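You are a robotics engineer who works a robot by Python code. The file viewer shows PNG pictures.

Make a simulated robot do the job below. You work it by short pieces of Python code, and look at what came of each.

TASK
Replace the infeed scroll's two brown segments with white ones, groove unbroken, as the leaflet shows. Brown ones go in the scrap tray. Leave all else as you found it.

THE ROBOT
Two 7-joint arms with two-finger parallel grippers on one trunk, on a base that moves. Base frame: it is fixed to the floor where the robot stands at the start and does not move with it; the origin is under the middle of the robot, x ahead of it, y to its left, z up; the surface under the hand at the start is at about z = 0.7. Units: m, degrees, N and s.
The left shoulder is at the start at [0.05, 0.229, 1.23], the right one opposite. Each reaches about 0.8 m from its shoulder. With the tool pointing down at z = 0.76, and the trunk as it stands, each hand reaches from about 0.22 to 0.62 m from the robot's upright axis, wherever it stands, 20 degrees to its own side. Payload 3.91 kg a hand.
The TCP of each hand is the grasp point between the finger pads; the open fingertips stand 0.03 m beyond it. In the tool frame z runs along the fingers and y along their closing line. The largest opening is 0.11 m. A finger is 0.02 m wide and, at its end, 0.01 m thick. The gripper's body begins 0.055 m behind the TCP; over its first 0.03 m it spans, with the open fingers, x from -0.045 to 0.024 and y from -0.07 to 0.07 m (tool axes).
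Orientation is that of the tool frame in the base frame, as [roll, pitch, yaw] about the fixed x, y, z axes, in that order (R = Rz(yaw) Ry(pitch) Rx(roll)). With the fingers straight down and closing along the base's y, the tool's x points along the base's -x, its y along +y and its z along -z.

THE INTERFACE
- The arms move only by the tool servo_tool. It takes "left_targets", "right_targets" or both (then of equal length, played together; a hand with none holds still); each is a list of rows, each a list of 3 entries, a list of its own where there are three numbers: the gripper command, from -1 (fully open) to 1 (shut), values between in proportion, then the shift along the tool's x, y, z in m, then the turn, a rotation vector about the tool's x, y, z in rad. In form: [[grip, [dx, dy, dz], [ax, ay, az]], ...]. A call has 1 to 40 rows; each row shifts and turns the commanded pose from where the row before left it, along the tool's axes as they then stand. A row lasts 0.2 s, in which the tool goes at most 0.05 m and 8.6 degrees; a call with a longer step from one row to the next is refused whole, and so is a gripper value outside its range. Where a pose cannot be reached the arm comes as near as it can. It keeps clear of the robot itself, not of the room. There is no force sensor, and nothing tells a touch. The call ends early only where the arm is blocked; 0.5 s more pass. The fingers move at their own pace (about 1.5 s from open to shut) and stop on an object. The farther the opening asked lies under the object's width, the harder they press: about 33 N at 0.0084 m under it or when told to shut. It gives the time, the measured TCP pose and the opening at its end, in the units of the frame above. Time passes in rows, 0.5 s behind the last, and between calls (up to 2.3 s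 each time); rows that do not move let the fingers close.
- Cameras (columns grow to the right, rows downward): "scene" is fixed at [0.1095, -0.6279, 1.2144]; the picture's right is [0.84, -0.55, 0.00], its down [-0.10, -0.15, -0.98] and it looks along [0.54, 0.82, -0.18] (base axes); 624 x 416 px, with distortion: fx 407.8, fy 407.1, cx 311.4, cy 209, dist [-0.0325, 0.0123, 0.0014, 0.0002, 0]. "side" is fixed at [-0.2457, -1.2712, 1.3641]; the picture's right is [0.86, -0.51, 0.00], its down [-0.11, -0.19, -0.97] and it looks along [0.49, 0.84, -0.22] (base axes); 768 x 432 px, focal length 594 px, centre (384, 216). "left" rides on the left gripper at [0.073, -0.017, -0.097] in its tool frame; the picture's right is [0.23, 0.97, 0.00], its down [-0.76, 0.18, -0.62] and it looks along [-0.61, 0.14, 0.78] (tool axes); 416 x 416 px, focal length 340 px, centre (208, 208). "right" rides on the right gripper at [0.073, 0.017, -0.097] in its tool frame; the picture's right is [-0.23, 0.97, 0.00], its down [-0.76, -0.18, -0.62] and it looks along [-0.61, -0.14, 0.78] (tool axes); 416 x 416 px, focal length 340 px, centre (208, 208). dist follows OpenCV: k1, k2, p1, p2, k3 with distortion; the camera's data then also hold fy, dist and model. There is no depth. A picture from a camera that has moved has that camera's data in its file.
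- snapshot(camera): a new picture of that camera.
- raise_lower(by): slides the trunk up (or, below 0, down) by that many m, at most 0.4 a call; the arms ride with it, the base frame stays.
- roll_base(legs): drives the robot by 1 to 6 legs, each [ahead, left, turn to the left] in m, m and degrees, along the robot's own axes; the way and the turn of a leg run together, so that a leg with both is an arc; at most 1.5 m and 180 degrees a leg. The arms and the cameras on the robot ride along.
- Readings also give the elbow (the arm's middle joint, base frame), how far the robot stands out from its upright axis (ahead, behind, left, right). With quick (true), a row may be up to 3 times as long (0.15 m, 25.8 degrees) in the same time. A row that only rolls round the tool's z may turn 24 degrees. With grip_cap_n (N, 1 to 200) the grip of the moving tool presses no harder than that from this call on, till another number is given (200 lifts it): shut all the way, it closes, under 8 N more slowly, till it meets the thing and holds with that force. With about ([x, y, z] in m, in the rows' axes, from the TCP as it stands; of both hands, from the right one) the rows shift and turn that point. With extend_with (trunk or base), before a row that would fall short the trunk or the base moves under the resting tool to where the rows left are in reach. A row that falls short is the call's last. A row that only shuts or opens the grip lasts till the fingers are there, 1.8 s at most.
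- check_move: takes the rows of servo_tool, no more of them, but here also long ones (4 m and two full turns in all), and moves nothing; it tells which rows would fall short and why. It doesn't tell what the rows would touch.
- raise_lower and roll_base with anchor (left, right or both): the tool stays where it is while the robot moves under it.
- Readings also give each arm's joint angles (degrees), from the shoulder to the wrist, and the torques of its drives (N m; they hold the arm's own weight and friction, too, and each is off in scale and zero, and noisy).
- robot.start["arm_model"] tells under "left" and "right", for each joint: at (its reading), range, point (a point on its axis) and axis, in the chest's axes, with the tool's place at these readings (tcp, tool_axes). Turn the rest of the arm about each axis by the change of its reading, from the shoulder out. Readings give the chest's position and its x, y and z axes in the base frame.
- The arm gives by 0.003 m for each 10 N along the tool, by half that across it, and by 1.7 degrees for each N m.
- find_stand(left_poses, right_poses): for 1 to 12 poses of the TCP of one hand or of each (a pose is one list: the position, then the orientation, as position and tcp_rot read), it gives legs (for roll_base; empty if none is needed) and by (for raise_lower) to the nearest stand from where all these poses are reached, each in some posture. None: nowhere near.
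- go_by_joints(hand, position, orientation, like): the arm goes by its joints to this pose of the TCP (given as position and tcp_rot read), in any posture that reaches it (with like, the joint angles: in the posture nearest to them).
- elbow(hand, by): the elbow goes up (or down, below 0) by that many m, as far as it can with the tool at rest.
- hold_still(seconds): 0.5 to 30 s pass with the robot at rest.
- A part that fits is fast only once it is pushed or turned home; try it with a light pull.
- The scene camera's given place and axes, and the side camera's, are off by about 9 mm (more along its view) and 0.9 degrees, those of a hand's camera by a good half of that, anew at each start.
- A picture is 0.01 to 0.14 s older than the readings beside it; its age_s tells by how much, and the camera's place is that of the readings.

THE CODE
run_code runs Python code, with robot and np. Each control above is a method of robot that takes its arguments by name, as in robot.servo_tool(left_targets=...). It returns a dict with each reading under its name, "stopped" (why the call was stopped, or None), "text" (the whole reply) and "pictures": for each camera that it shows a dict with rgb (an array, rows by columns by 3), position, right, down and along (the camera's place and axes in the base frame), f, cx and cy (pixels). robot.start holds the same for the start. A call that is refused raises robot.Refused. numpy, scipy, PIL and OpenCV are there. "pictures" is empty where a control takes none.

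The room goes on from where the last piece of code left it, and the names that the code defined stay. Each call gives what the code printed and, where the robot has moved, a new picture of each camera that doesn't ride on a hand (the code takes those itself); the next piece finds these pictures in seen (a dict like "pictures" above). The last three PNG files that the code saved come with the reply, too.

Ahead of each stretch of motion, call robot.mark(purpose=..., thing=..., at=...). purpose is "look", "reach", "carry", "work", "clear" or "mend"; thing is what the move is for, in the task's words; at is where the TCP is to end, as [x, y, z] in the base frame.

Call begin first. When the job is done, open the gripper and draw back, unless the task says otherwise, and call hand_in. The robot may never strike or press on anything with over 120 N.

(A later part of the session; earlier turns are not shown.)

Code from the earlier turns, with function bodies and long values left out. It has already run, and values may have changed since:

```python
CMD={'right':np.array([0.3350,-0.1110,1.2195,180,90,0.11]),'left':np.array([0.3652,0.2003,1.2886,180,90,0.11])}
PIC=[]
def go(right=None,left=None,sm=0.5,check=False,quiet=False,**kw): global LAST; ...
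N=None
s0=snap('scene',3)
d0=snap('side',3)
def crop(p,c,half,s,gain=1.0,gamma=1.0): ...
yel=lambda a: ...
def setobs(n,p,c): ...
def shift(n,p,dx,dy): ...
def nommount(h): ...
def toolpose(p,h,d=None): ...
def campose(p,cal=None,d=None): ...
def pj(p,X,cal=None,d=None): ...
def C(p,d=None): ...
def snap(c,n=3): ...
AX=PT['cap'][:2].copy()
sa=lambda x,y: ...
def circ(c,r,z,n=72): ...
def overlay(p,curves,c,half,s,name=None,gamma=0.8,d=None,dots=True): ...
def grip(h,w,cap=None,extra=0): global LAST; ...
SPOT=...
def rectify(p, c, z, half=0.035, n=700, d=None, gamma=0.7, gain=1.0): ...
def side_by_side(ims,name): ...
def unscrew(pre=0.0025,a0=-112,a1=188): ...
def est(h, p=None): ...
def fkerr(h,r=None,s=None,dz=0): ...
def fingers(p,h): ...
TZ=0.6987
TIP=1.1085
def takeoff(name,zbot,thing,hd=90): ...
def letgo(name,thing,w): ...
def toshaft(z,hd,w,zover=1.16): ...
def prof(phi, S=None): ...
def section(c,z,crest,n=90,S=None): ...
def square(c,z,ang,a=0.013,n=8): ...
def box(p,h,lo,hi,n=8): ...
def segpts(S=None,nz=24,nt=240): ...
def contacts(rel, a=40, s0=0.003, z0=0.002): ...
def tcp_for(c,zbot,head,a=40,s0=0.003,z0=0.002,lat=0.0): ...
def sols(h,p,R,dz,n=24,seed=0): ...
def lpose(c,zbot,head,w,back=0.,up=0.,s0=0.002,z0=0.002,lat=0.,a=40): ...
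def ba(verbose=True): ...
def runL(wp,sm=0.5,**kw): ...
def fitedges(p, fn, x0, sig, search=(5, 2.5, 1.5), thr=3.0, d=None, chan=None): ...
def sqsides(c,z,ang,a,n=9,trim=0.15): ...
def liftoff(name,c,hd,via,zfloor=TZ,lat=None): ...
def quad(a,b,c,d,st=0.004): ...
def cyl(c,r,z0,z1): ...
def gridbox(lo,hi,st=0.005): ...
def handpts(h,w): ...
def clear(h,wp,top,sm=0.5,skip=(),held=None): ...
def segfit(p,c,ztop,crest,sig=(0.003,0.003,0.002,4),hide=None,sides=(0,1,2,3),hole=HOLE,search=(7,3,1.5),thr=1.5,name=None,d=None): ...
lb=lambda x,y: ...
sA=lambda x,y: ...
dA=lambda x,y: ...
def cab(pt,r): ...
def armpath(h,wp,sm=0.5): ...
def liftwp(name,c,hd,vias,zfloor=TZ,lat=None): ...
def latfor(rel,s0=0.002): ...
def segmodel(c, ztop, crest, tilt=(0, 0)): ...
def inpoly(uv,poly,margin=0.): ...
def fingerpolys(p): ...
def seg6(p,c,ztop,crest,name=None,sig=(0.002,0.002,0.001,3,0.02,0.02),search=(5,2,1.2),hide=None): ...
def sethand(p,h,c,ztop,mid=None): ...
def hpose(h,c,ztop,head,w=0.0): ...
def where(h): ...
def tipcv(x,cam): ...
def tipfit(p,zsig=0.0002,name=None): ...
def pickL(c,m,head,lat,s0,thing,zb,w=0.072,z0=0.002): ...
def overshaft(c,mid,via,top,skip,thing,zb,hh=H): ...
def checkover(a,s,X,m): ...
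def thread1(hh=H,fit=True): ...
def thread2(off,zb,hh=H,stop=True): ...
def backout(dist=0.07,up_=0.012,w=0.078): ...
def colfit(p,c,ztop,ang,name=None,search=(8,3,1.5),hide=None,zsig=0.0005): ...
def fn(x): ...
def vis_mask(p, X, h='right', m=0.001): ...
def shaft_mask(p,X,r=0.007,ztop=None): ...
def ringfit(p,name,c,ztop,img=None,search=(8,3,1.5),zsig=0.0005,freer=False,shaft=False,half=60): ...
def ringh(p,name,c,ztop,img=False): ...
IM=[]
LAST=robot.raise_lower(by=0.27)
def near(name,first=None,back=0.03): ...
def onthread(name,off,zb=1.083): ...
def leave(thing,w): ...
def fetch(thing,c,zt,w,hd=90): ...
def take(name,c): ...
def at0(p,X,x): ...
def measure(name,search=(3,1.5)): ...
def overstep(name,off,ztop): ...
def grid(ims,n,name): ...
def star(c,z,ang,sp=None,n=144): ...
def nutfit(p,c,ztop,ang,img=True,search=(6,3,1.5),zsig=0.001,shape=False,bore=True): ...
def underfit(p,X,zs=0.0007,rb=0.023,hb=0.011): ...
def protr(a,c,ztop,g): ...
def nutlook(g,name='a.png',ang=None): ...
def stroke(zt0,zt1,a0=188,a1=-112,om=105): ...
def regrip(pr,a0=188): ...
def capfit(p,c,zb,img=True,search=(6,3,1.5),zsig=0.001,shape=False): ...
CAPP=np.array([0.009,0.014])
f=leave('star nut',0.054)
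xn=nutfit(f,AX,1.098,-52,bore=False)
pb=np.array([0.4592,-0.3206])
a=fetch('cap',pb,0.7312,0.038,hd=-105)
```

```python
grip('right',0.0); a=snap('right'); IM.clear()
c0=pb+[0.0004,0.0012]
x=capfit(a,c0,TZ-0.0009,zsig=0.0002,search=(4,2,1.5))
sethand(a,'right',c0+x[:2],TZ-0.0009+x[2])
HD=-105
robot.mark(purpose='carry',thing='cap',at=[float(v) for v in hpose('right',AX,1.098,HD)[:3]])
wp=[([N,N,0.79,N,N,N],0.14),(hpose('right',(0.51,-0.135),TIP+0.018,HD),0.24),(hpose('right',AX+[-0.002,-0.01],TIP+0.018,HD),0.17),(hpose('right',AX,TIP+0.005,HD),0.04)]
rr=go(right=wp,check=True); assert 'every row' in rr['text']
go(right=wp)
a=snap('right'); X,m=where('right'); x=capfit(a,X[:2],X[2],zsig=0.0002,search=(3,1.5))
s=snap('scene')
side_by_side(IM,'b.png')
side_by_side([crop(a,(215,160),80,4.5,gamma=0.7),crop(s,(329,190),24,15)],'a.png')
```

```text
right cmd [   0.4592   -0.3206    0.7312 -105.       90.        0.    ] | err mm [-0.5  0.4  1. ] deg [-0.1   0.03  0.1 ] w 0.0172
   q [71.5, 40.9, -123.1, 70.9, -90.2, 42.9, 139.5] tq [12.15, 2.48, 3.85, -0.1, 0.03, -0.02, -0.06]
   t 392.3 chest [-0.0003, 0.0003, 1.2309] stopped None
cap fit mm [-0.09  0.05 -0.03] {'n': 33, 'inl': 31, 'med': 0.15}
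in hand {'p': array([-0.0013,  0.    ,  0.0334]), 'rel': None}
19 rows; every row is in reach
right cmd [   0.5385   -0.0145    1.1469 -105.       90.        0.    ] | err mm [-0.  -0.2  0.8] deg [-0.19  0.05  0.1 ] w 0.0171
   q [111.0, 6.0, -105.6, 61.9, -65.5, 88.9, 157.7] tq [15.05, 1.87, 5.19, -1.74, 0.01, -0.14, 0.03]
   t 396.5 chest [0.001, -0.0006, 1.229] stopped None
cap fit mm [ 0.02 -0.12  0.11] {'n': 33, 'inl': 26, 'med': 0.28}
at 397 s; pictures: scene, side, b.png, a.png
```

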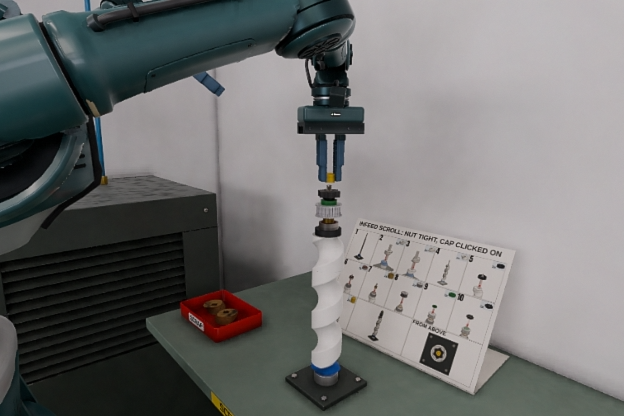

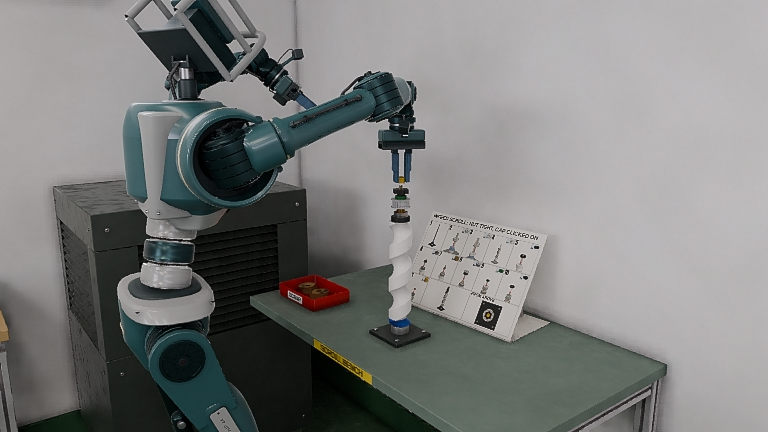

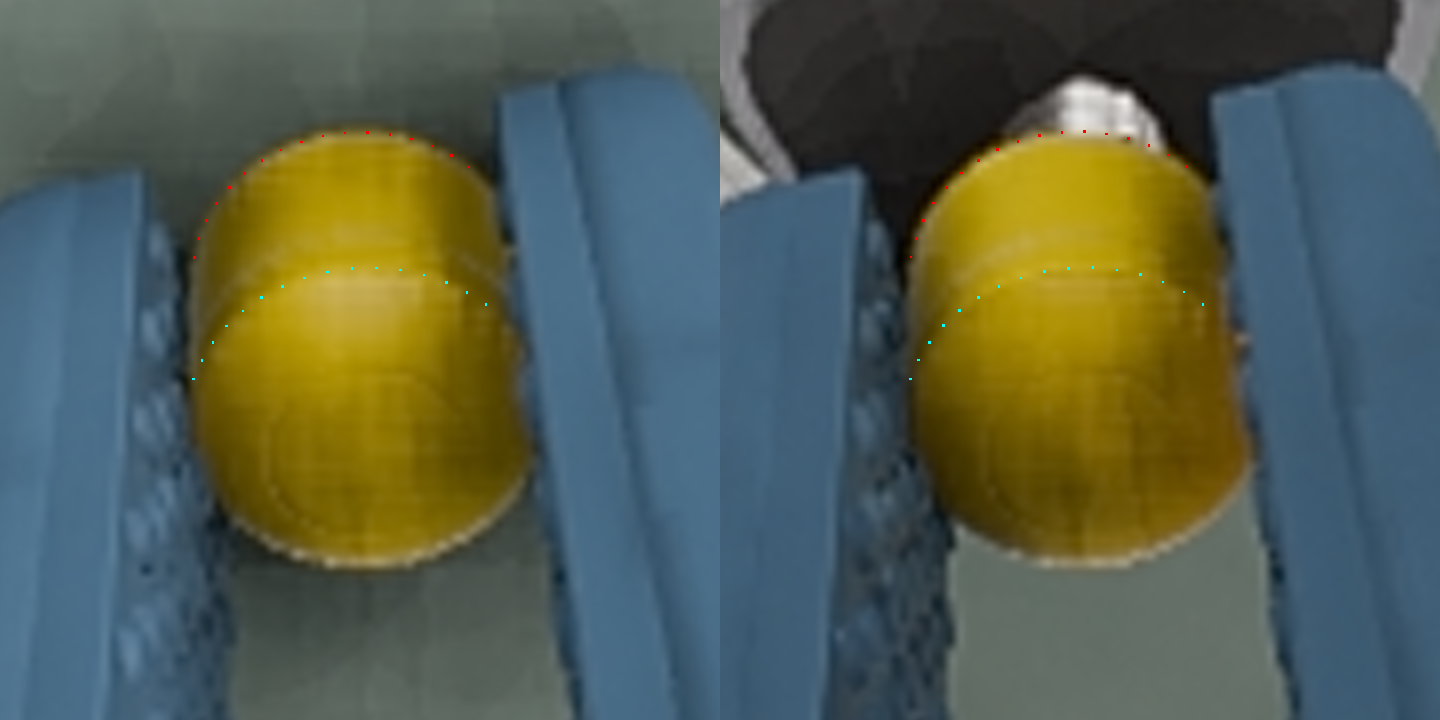

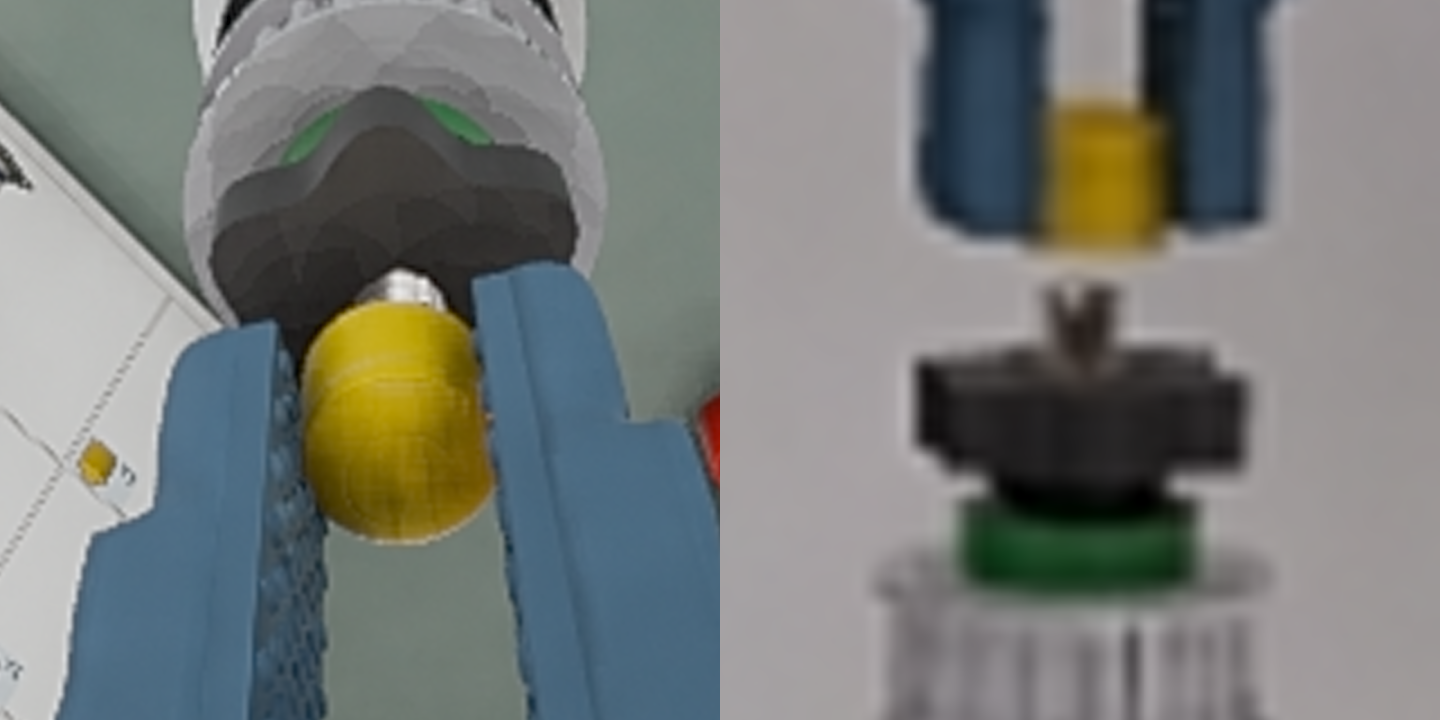

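```python
def nutunder(p,X,ztop=1.098,zs=0.0007):
    cam=campose(p)[0]
    def cv(x): return [star(AX+x[:2],ztop+x[2],8+x[3]),star(AX+x[:2],ztop+x[2]-0.011,8+x[3]),circ(AX+x[:2],0.025,ztop+x[2]-0.0252,91)[:-1]]
    v=(cam[:2]-AX)/np.linalg.norm(cam[:2]-AX); M=[]
    for i,q in enumerate(cv(np.zeros(4))):
        ok=vis_mask(p,q,m=0.0015)
        for z in np.linspace(X[2],X[2]+0.016,5):
            Q=cam+(q-cam)*((z-cam[2])/(q[:,2]-cam[2]))[:,None]; ok&=np.linalg.norm(Q[:,:2]-X[:2],axis=1)>0.0105
        if i==1: ok&=((q[:,:2]-AX)@v)>0.012
        if i==2: ok&=((q[:,:2]-AX)@v)>0.0
        M.append(ok)
    x,info=fitedges(p,lambda x:[(q,True,m) for q,m in zip(cv(x),M)],np.zeros(4),[0.003,0.003,zs,2],search=(5,2,1.5),thr=1.5)
    print('nut under',np.round(x[:3]*1e3,2),round(x[3],2),info)
    IM.append(overlay(p,[q[m] for q,m in zip(cv(x),M) if m.any()],pj(p,[*AX,1.098])[0],72,5,None,gamma=0.6)); return x
IM.clear(); xu=nutunder(a,X)
x10=nutunder(PIC[10],np.r_[AX,1.098]); xc10=capfit(PIC[10],AX,1.098,img=False)
x12=nutunder(PIC[12],np.r_[AX,1.098]); xc12=capfit(PIC[12],AX,1.098,img=False)
side_by_side(IM[:2],'a.png')
```

```text
nut under [-0.22  1.18  0.67] 0.11 {'n': 147, 'inl': 125, 'med': 0.18}
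nut under [-0.06  0.72  0.47] -0.59 {'n': 158, 'inl': 132, 'med': 0.2}
cap fit mm [-0.11  0.48  0.47] {'n': 50, 'inl': 43, 'med': 0.11}
nut under [0.13 0.73 0.39] -0.02 {'n': 116, 'inl': 84, 'med': 0.24}
cap fit mm [0.01 0.76 0.92] {'n': 33, 'inl': 24, 'med': 0.13}
at 397 s; pictures: a.png
```

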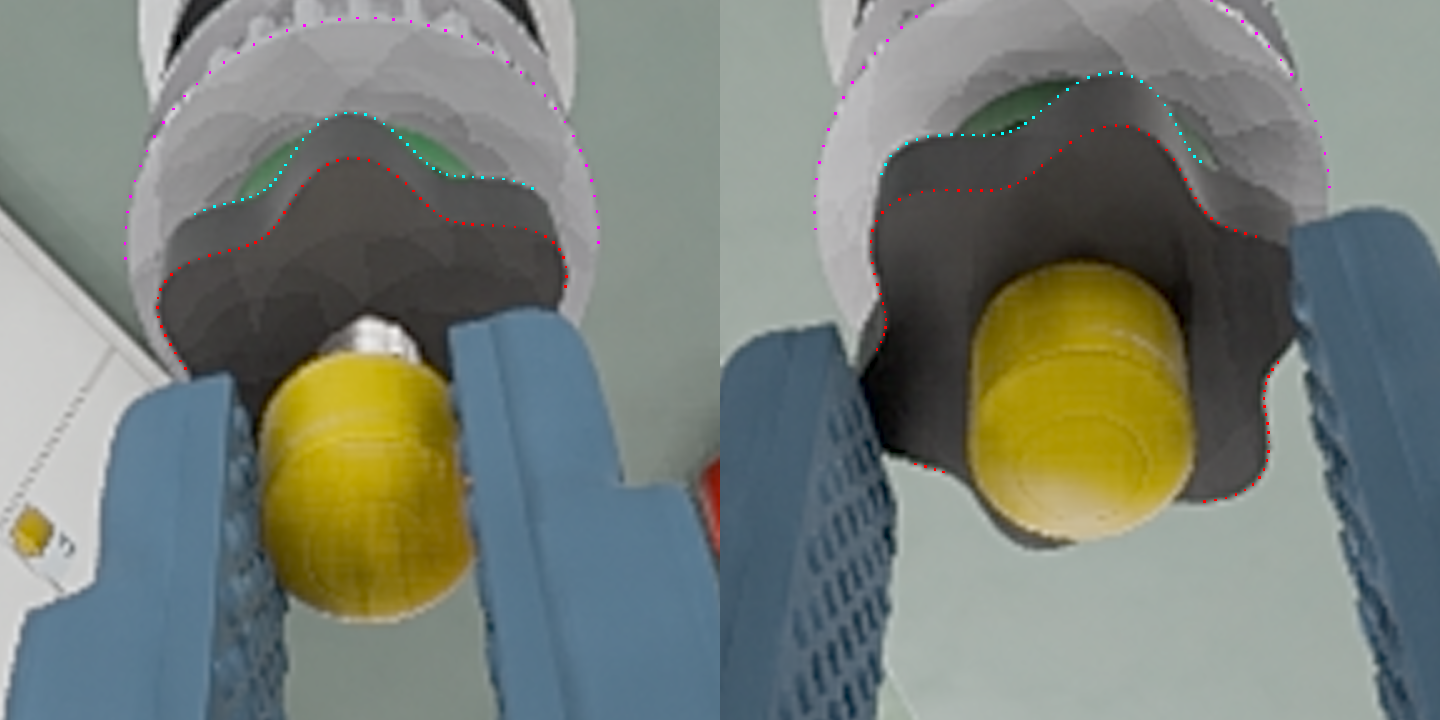

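```python
CMD['right'][:2]+=[0.00035,-0.0013]
robot.mark(purpose='work',thing='cap',at=[float(v) for v in hpose('right',AX,1.0987,HD)[:3]])
go(right=[(hpose('right',AX,TIP+0.003,HD),0.008),(hpose('right',AX,1.0950,HD),0.014)],sm=0.3)
def caplook():
    a=snap('right'); X,m=where('right'); IM.clear(); ez=LAST['right_position'][2]-CMD['right'][2]
    x=capfit(a,X[:2],X[2],zsig=0.0003,search=(4,2,1.5))
    xu=nutunder(a,X+x[:3],ztop=1.0987-(ez-0.0008),zs=0.001)
    print('cap bottom above nut top mm',round((X[2]+x[2]-(1.0987-(ez-0.0008))-xu[2])*1e3,2))
    s=snap('scene'); side_by_side([IM[1],crop(s,(329,190),24,15)],'a.png'); return a,s
a,s=caplook()
```

```text
right cmd [   0.5385   -0.0145    1.1284 -105.       90.        0.    ] | err mm [-1.1  0.7  5.2] deg [-0.05 -0.19 -0.1 ] w 0.0171
   q [109.8, 6.2, -106.2, 62.9, -66.4, 87.2, 158.4] tq [10.99, 1.46, 3.31, -0.81, -0.02, -0.21, 0.0]
   t 398.5 chest [0.0002, -0.0012, 1.2304] stopped None
cap fit mm [-0.02 -0.03 -0.2 ] {'n': 33, 'inl': 30, 'med': 0.13}
nut under [-0.18 -0.38  0.23] 0.06 {'n': 129, 'inl': 99, 'med': 0.18}
cap bottom above nut top mm 0.23
at 399 s; pictures: scene, side, a.png
```

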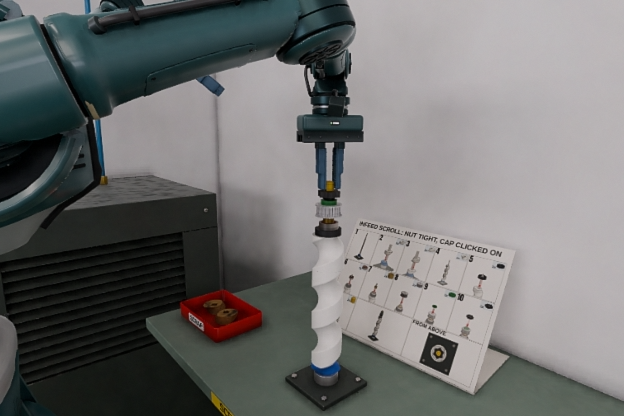

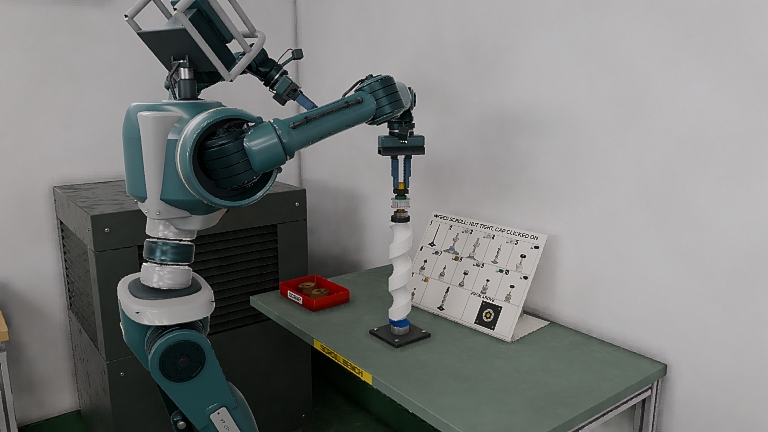

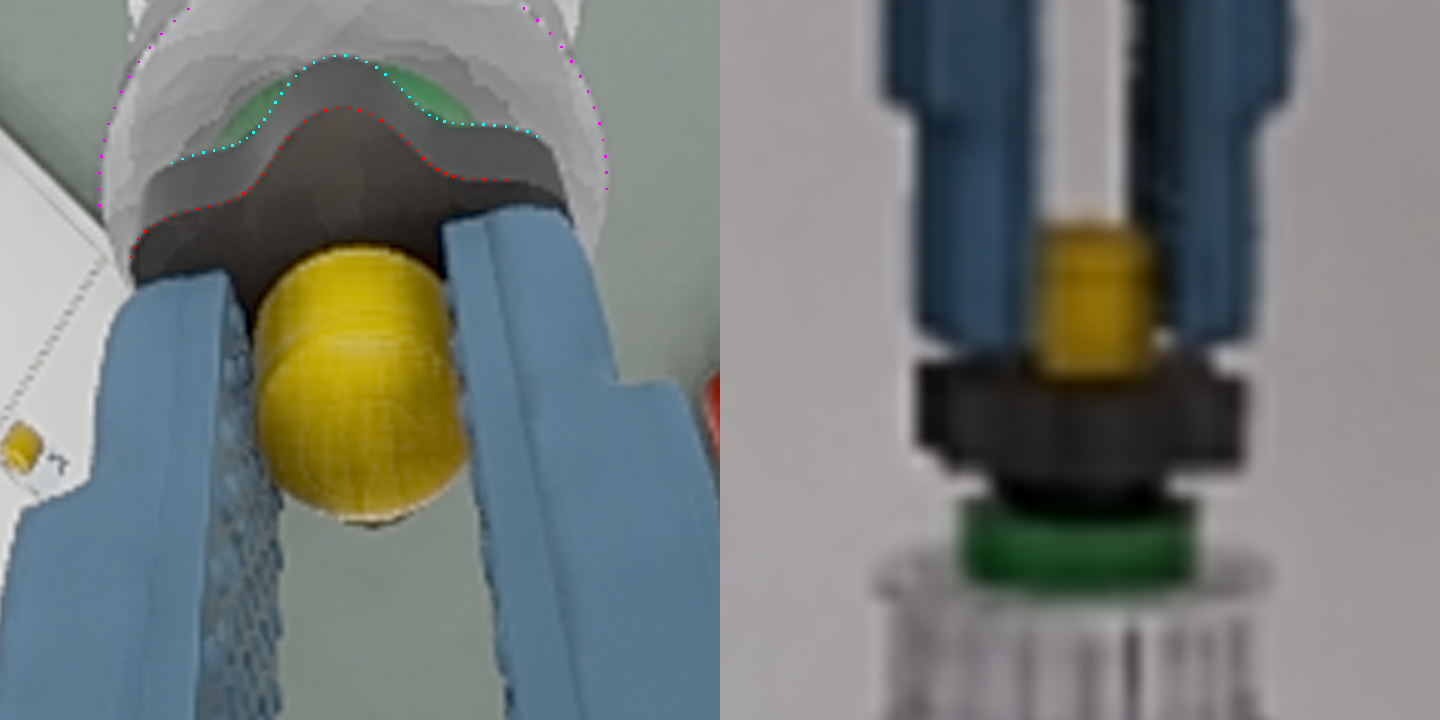

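```python
sA=s; aA=a
go(right=[(hpose('right',AX,1.0925,HD),0.01)],sm=0.2)
aB,sB=caplook()
go(right=[(hpose('right',AX,1.1010,HD),0.012)],sm=0.2)
aC_,sC=caplook()
print([ (p['id'],p['cam']) for p in PIC[:16]])
side_by_side([crop(q,(329,188),14,14) for q in (s0,sA,sB,sC)],'b.png')
```

```text
right cmd [   0.5385   -0.0145    1.1259 -105.       90.        0.    ] | err mm [-0.9  1.3  5.9] deg [-0.05 -0.19 -0.1 ] w 0.0171
   q [109.7, 6.2, -106.2, 62.9, -66.5, 87.1, 158.4] tq [10.13, 0.84, 2.37, -1.01, 0.0, -0.13, -0.02]
   t 399.3 chest [0.0001, -0.0012, 1.2303] stopped None
cap fit mm [ 0.01 -0.02 -0.25] {'n': 33, 'inl': 31, 'med': 0.12}
nut under [-0.21 -0.4  -0.58] 0.1 {'n': 128, 'inl': 98, 'med': 0.2}
cap bottom above nut top mm -0.81
right cmd [   0.5385   -0.0145    1.1344 -105.       90.        0.    ] | err mm [-0.7  1.3 -2.6] deg [-0.19  0.05 -0.  ] w 0.0171
   q [109.7, 6.1, -106.2, 62.8, -66.2, 87.4, 158.3] tq [18.89, 1.71, 6.86, -2.87, 0.02, 0.08, -0.06]
   t 400.4 chest [-0.0001, -0.0002, 1.2302] stopped None
cap fit mm [-0.02 -0.04 -0.17] {'n': 33, 'inl': 31, 'med': 0.16}
nut under [-0.19 -0.41 -0.64] 0.12 {'n': 126, 'inl': 101, 'med': 0.19}
cap bottom above nut top mm -0.66
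[(0, 'right'), (1, 'left'), (2, 'scene'), (3, 'side'), (4, 'right'), (5, 'scene'), (6, 'side'), (7, 'right'), (8, 'scene'), (9, 'side'), (10, 'right'), (11, 'scene'), (12, 'right'), (13, 'right'), (14, 'scene'), (15, 'right')]
at 400 s; pictures: scene, side, a.png, b.png
```

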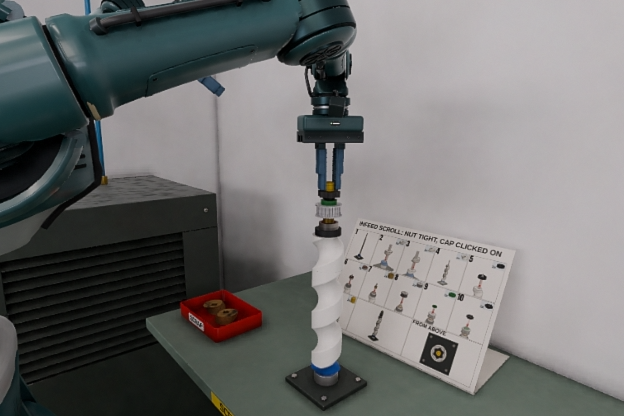

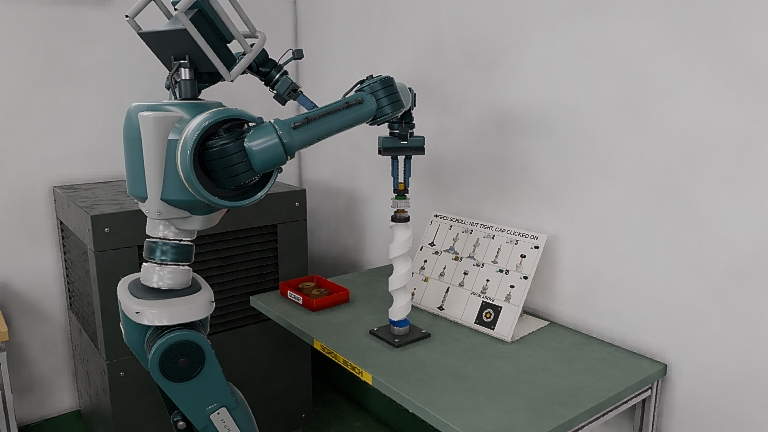

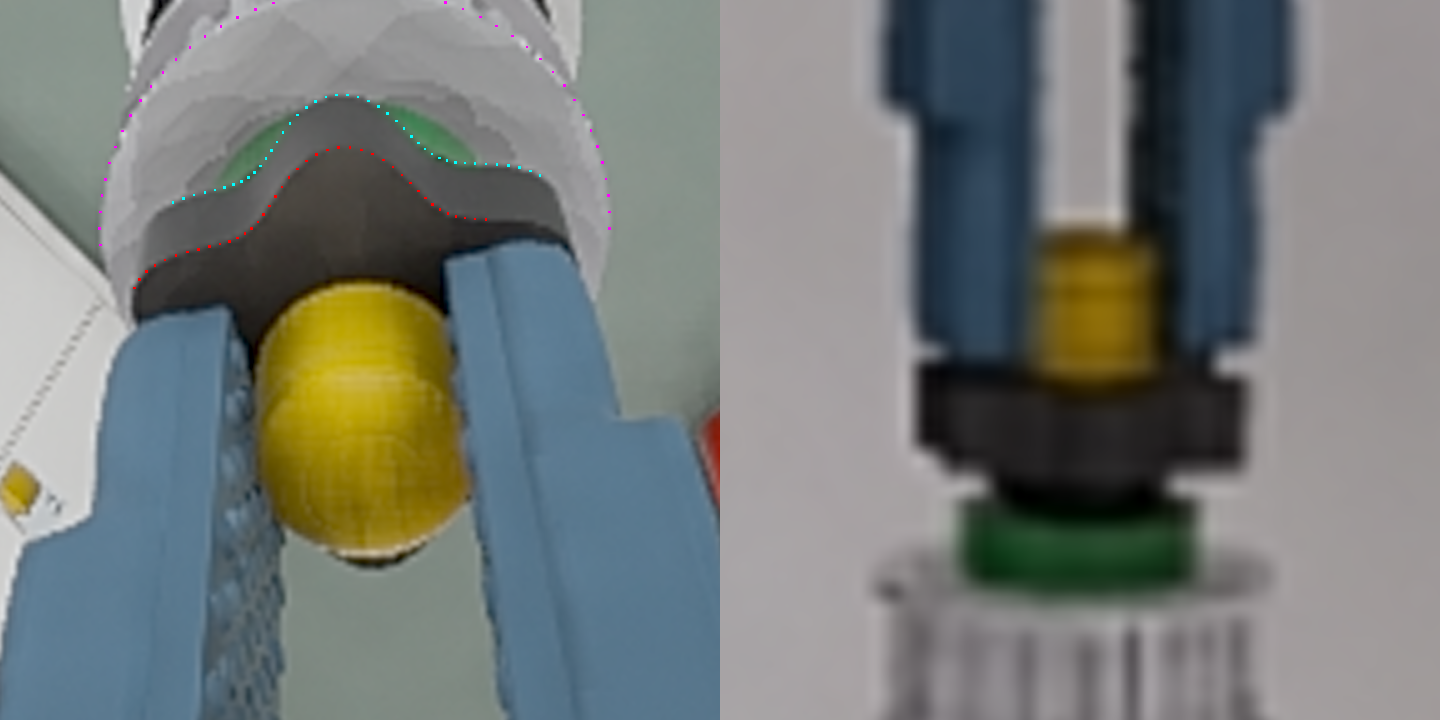

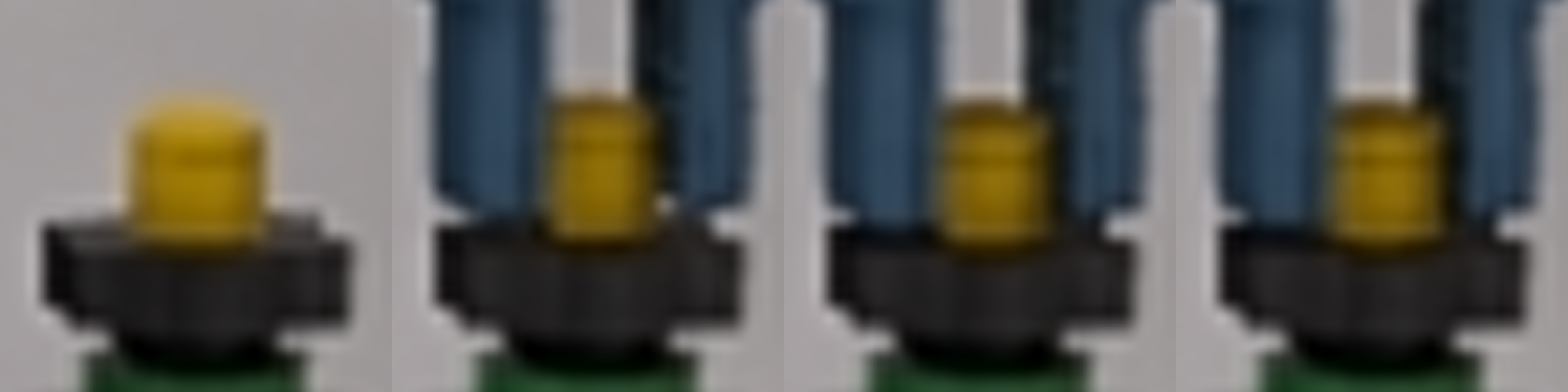

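```python
robot.mark(purpose='clear',thing='cap',at=[0.40,-0.16,1.21])
grip('right',0.05)
wp=[([N,N,1.18,N,N,0.06],0.1),([0.40,-0.16,1.21,-105,N,0.09],0.2)]
rr=go(right=wp,check=True); assert 'every row' in rr['text']
go(right=wp)
sF=snap('scene',6); dF=snap('side',6)
side_by_side([crop(q,(328,285),115,3.6) for q in (s0,sF)],'a.png')
side_by_side([crop(q,(329,207),32,12) for q in (s0,sF)],'b.png')
side_by_side([crop(q,(400,270),140,3) for q in (d0,dF)],'c.png')
```

```text
right cmd [   0.5385   -0.0145    1.1344 -105.       90.        0.05  ] | err mm [-0.4  0.1  1.4] deg [-0.19  0.05 -0.  ] w 0.0496
   q [109.9, 6.0, -106.0, 62.4, -66.1, 87.8, 158.1] tq [14.95, 1.23, 4.96, -2.1, 0.05, -0.04, -0.06]
   t 401.2 chest [-0.0005, -0.0003, 1.2304] stopped None
10 rows; every row is in reach
right cmd [   0.4    -0.16    1.21 -105.     90.      0.09] | err mm [-2.4  0.   1.8] deg [ 0.19 -0.05  0.1 ] w 0.09
   q [125.9, 41.6, -102.0, 107.2, -61.1, 94.0, 168.8] tq [10.74, -0.75, 5.61, -2.72, 0.1, 0.01, -0.11]
   t 403.9 chest [-0.0005, -0.0003, 1.2304] stopped None
at 404 s; pictures: scene, side, a.png, b.png, c.png
```

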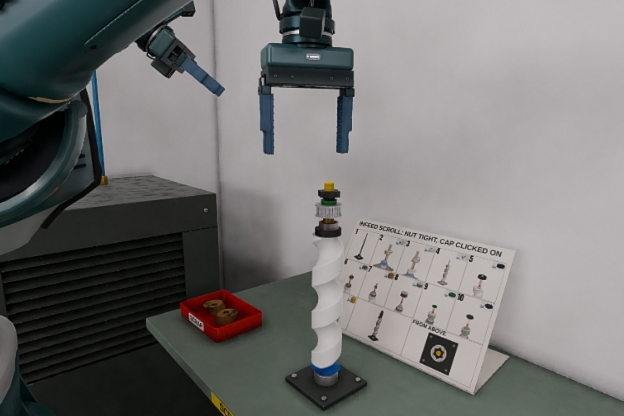

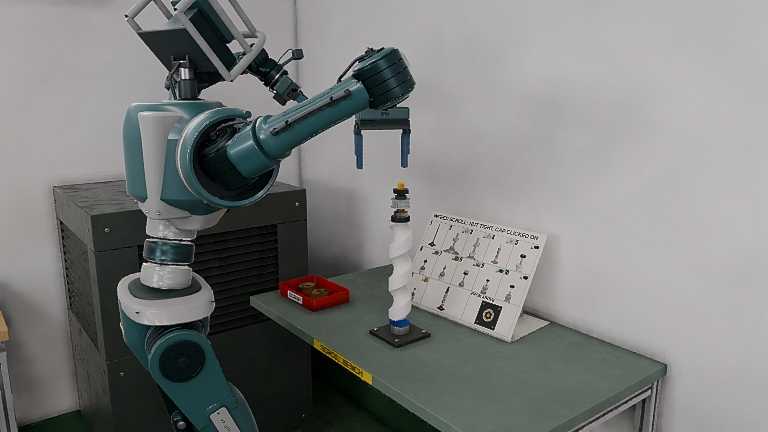

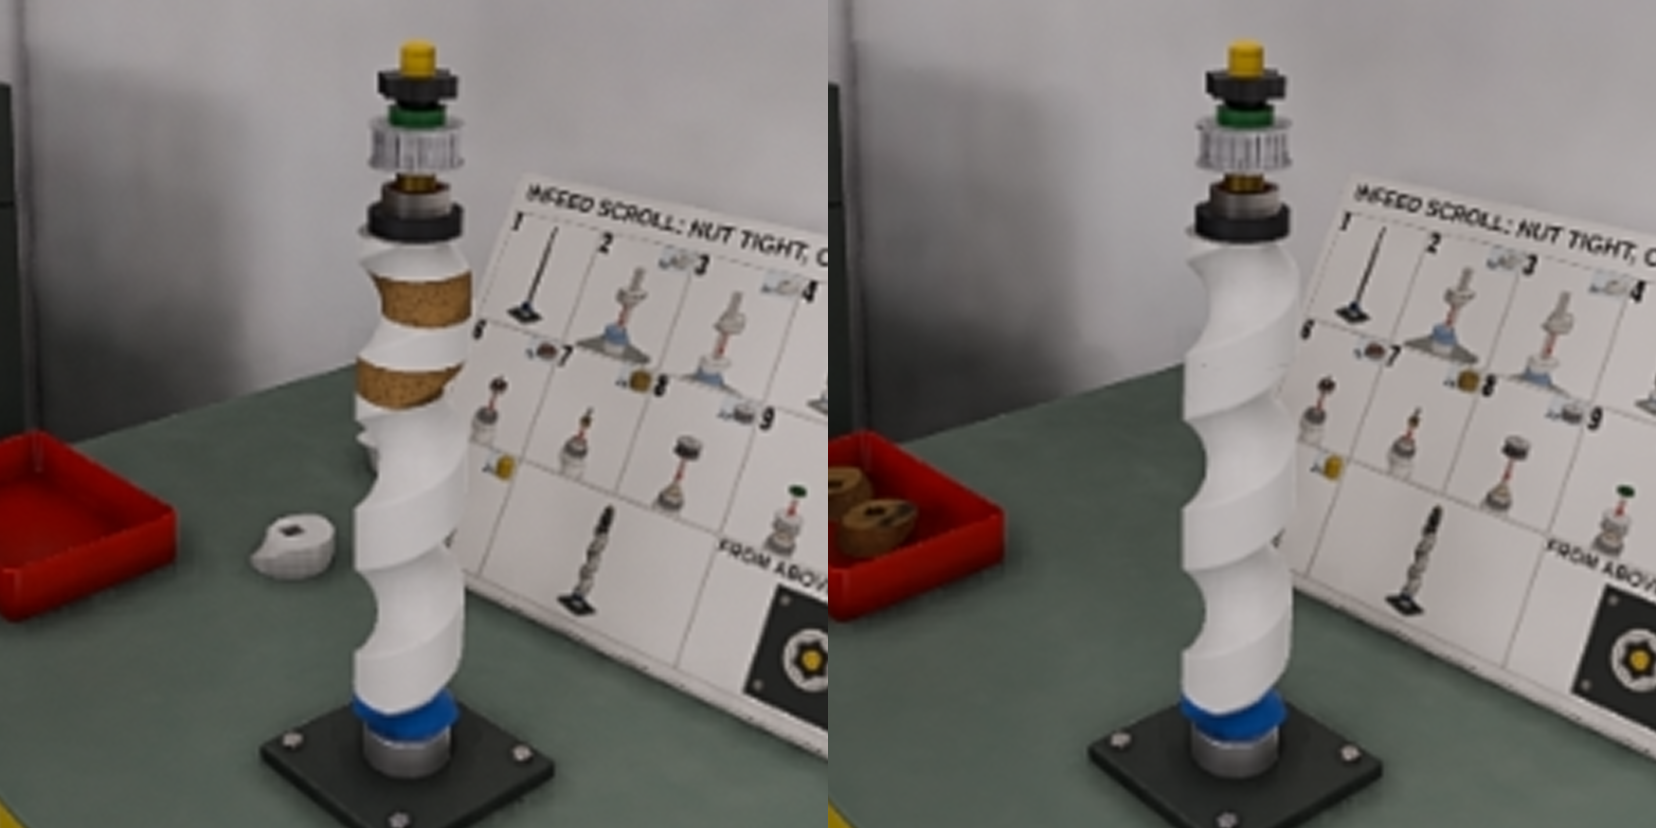

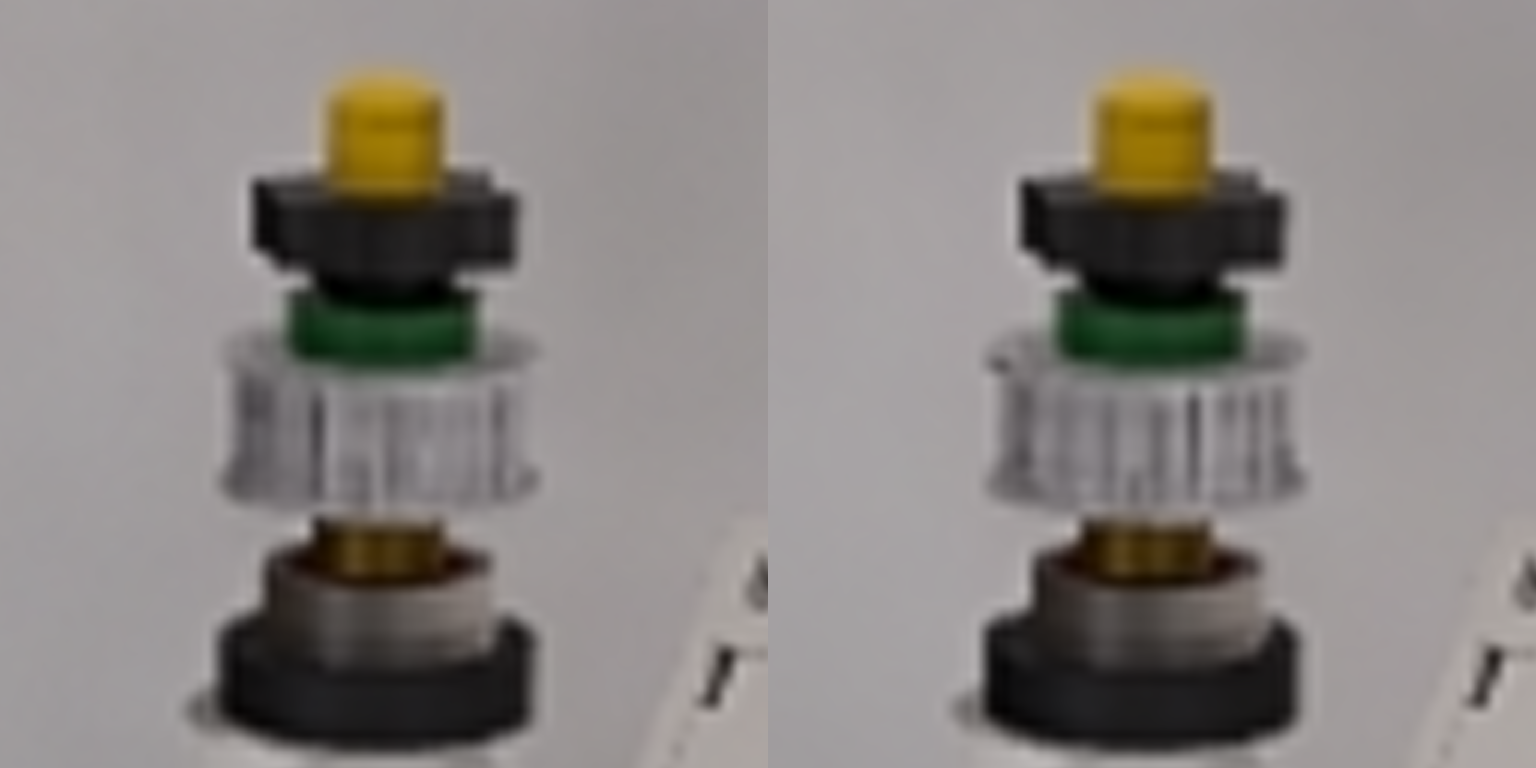

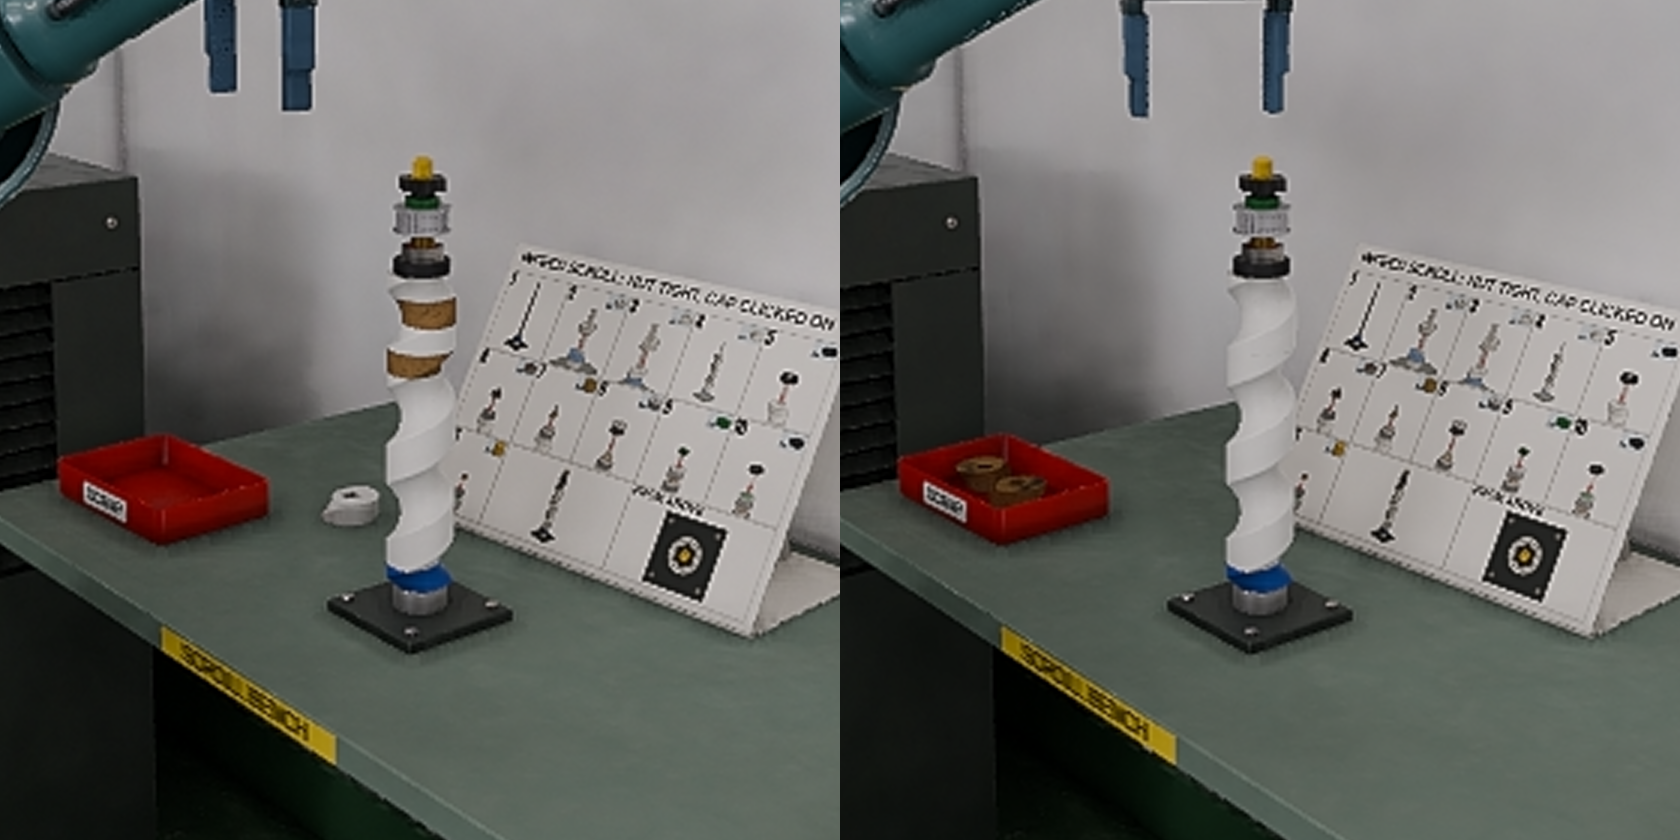

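Request:
hand_in()

```text
Handed in.
```

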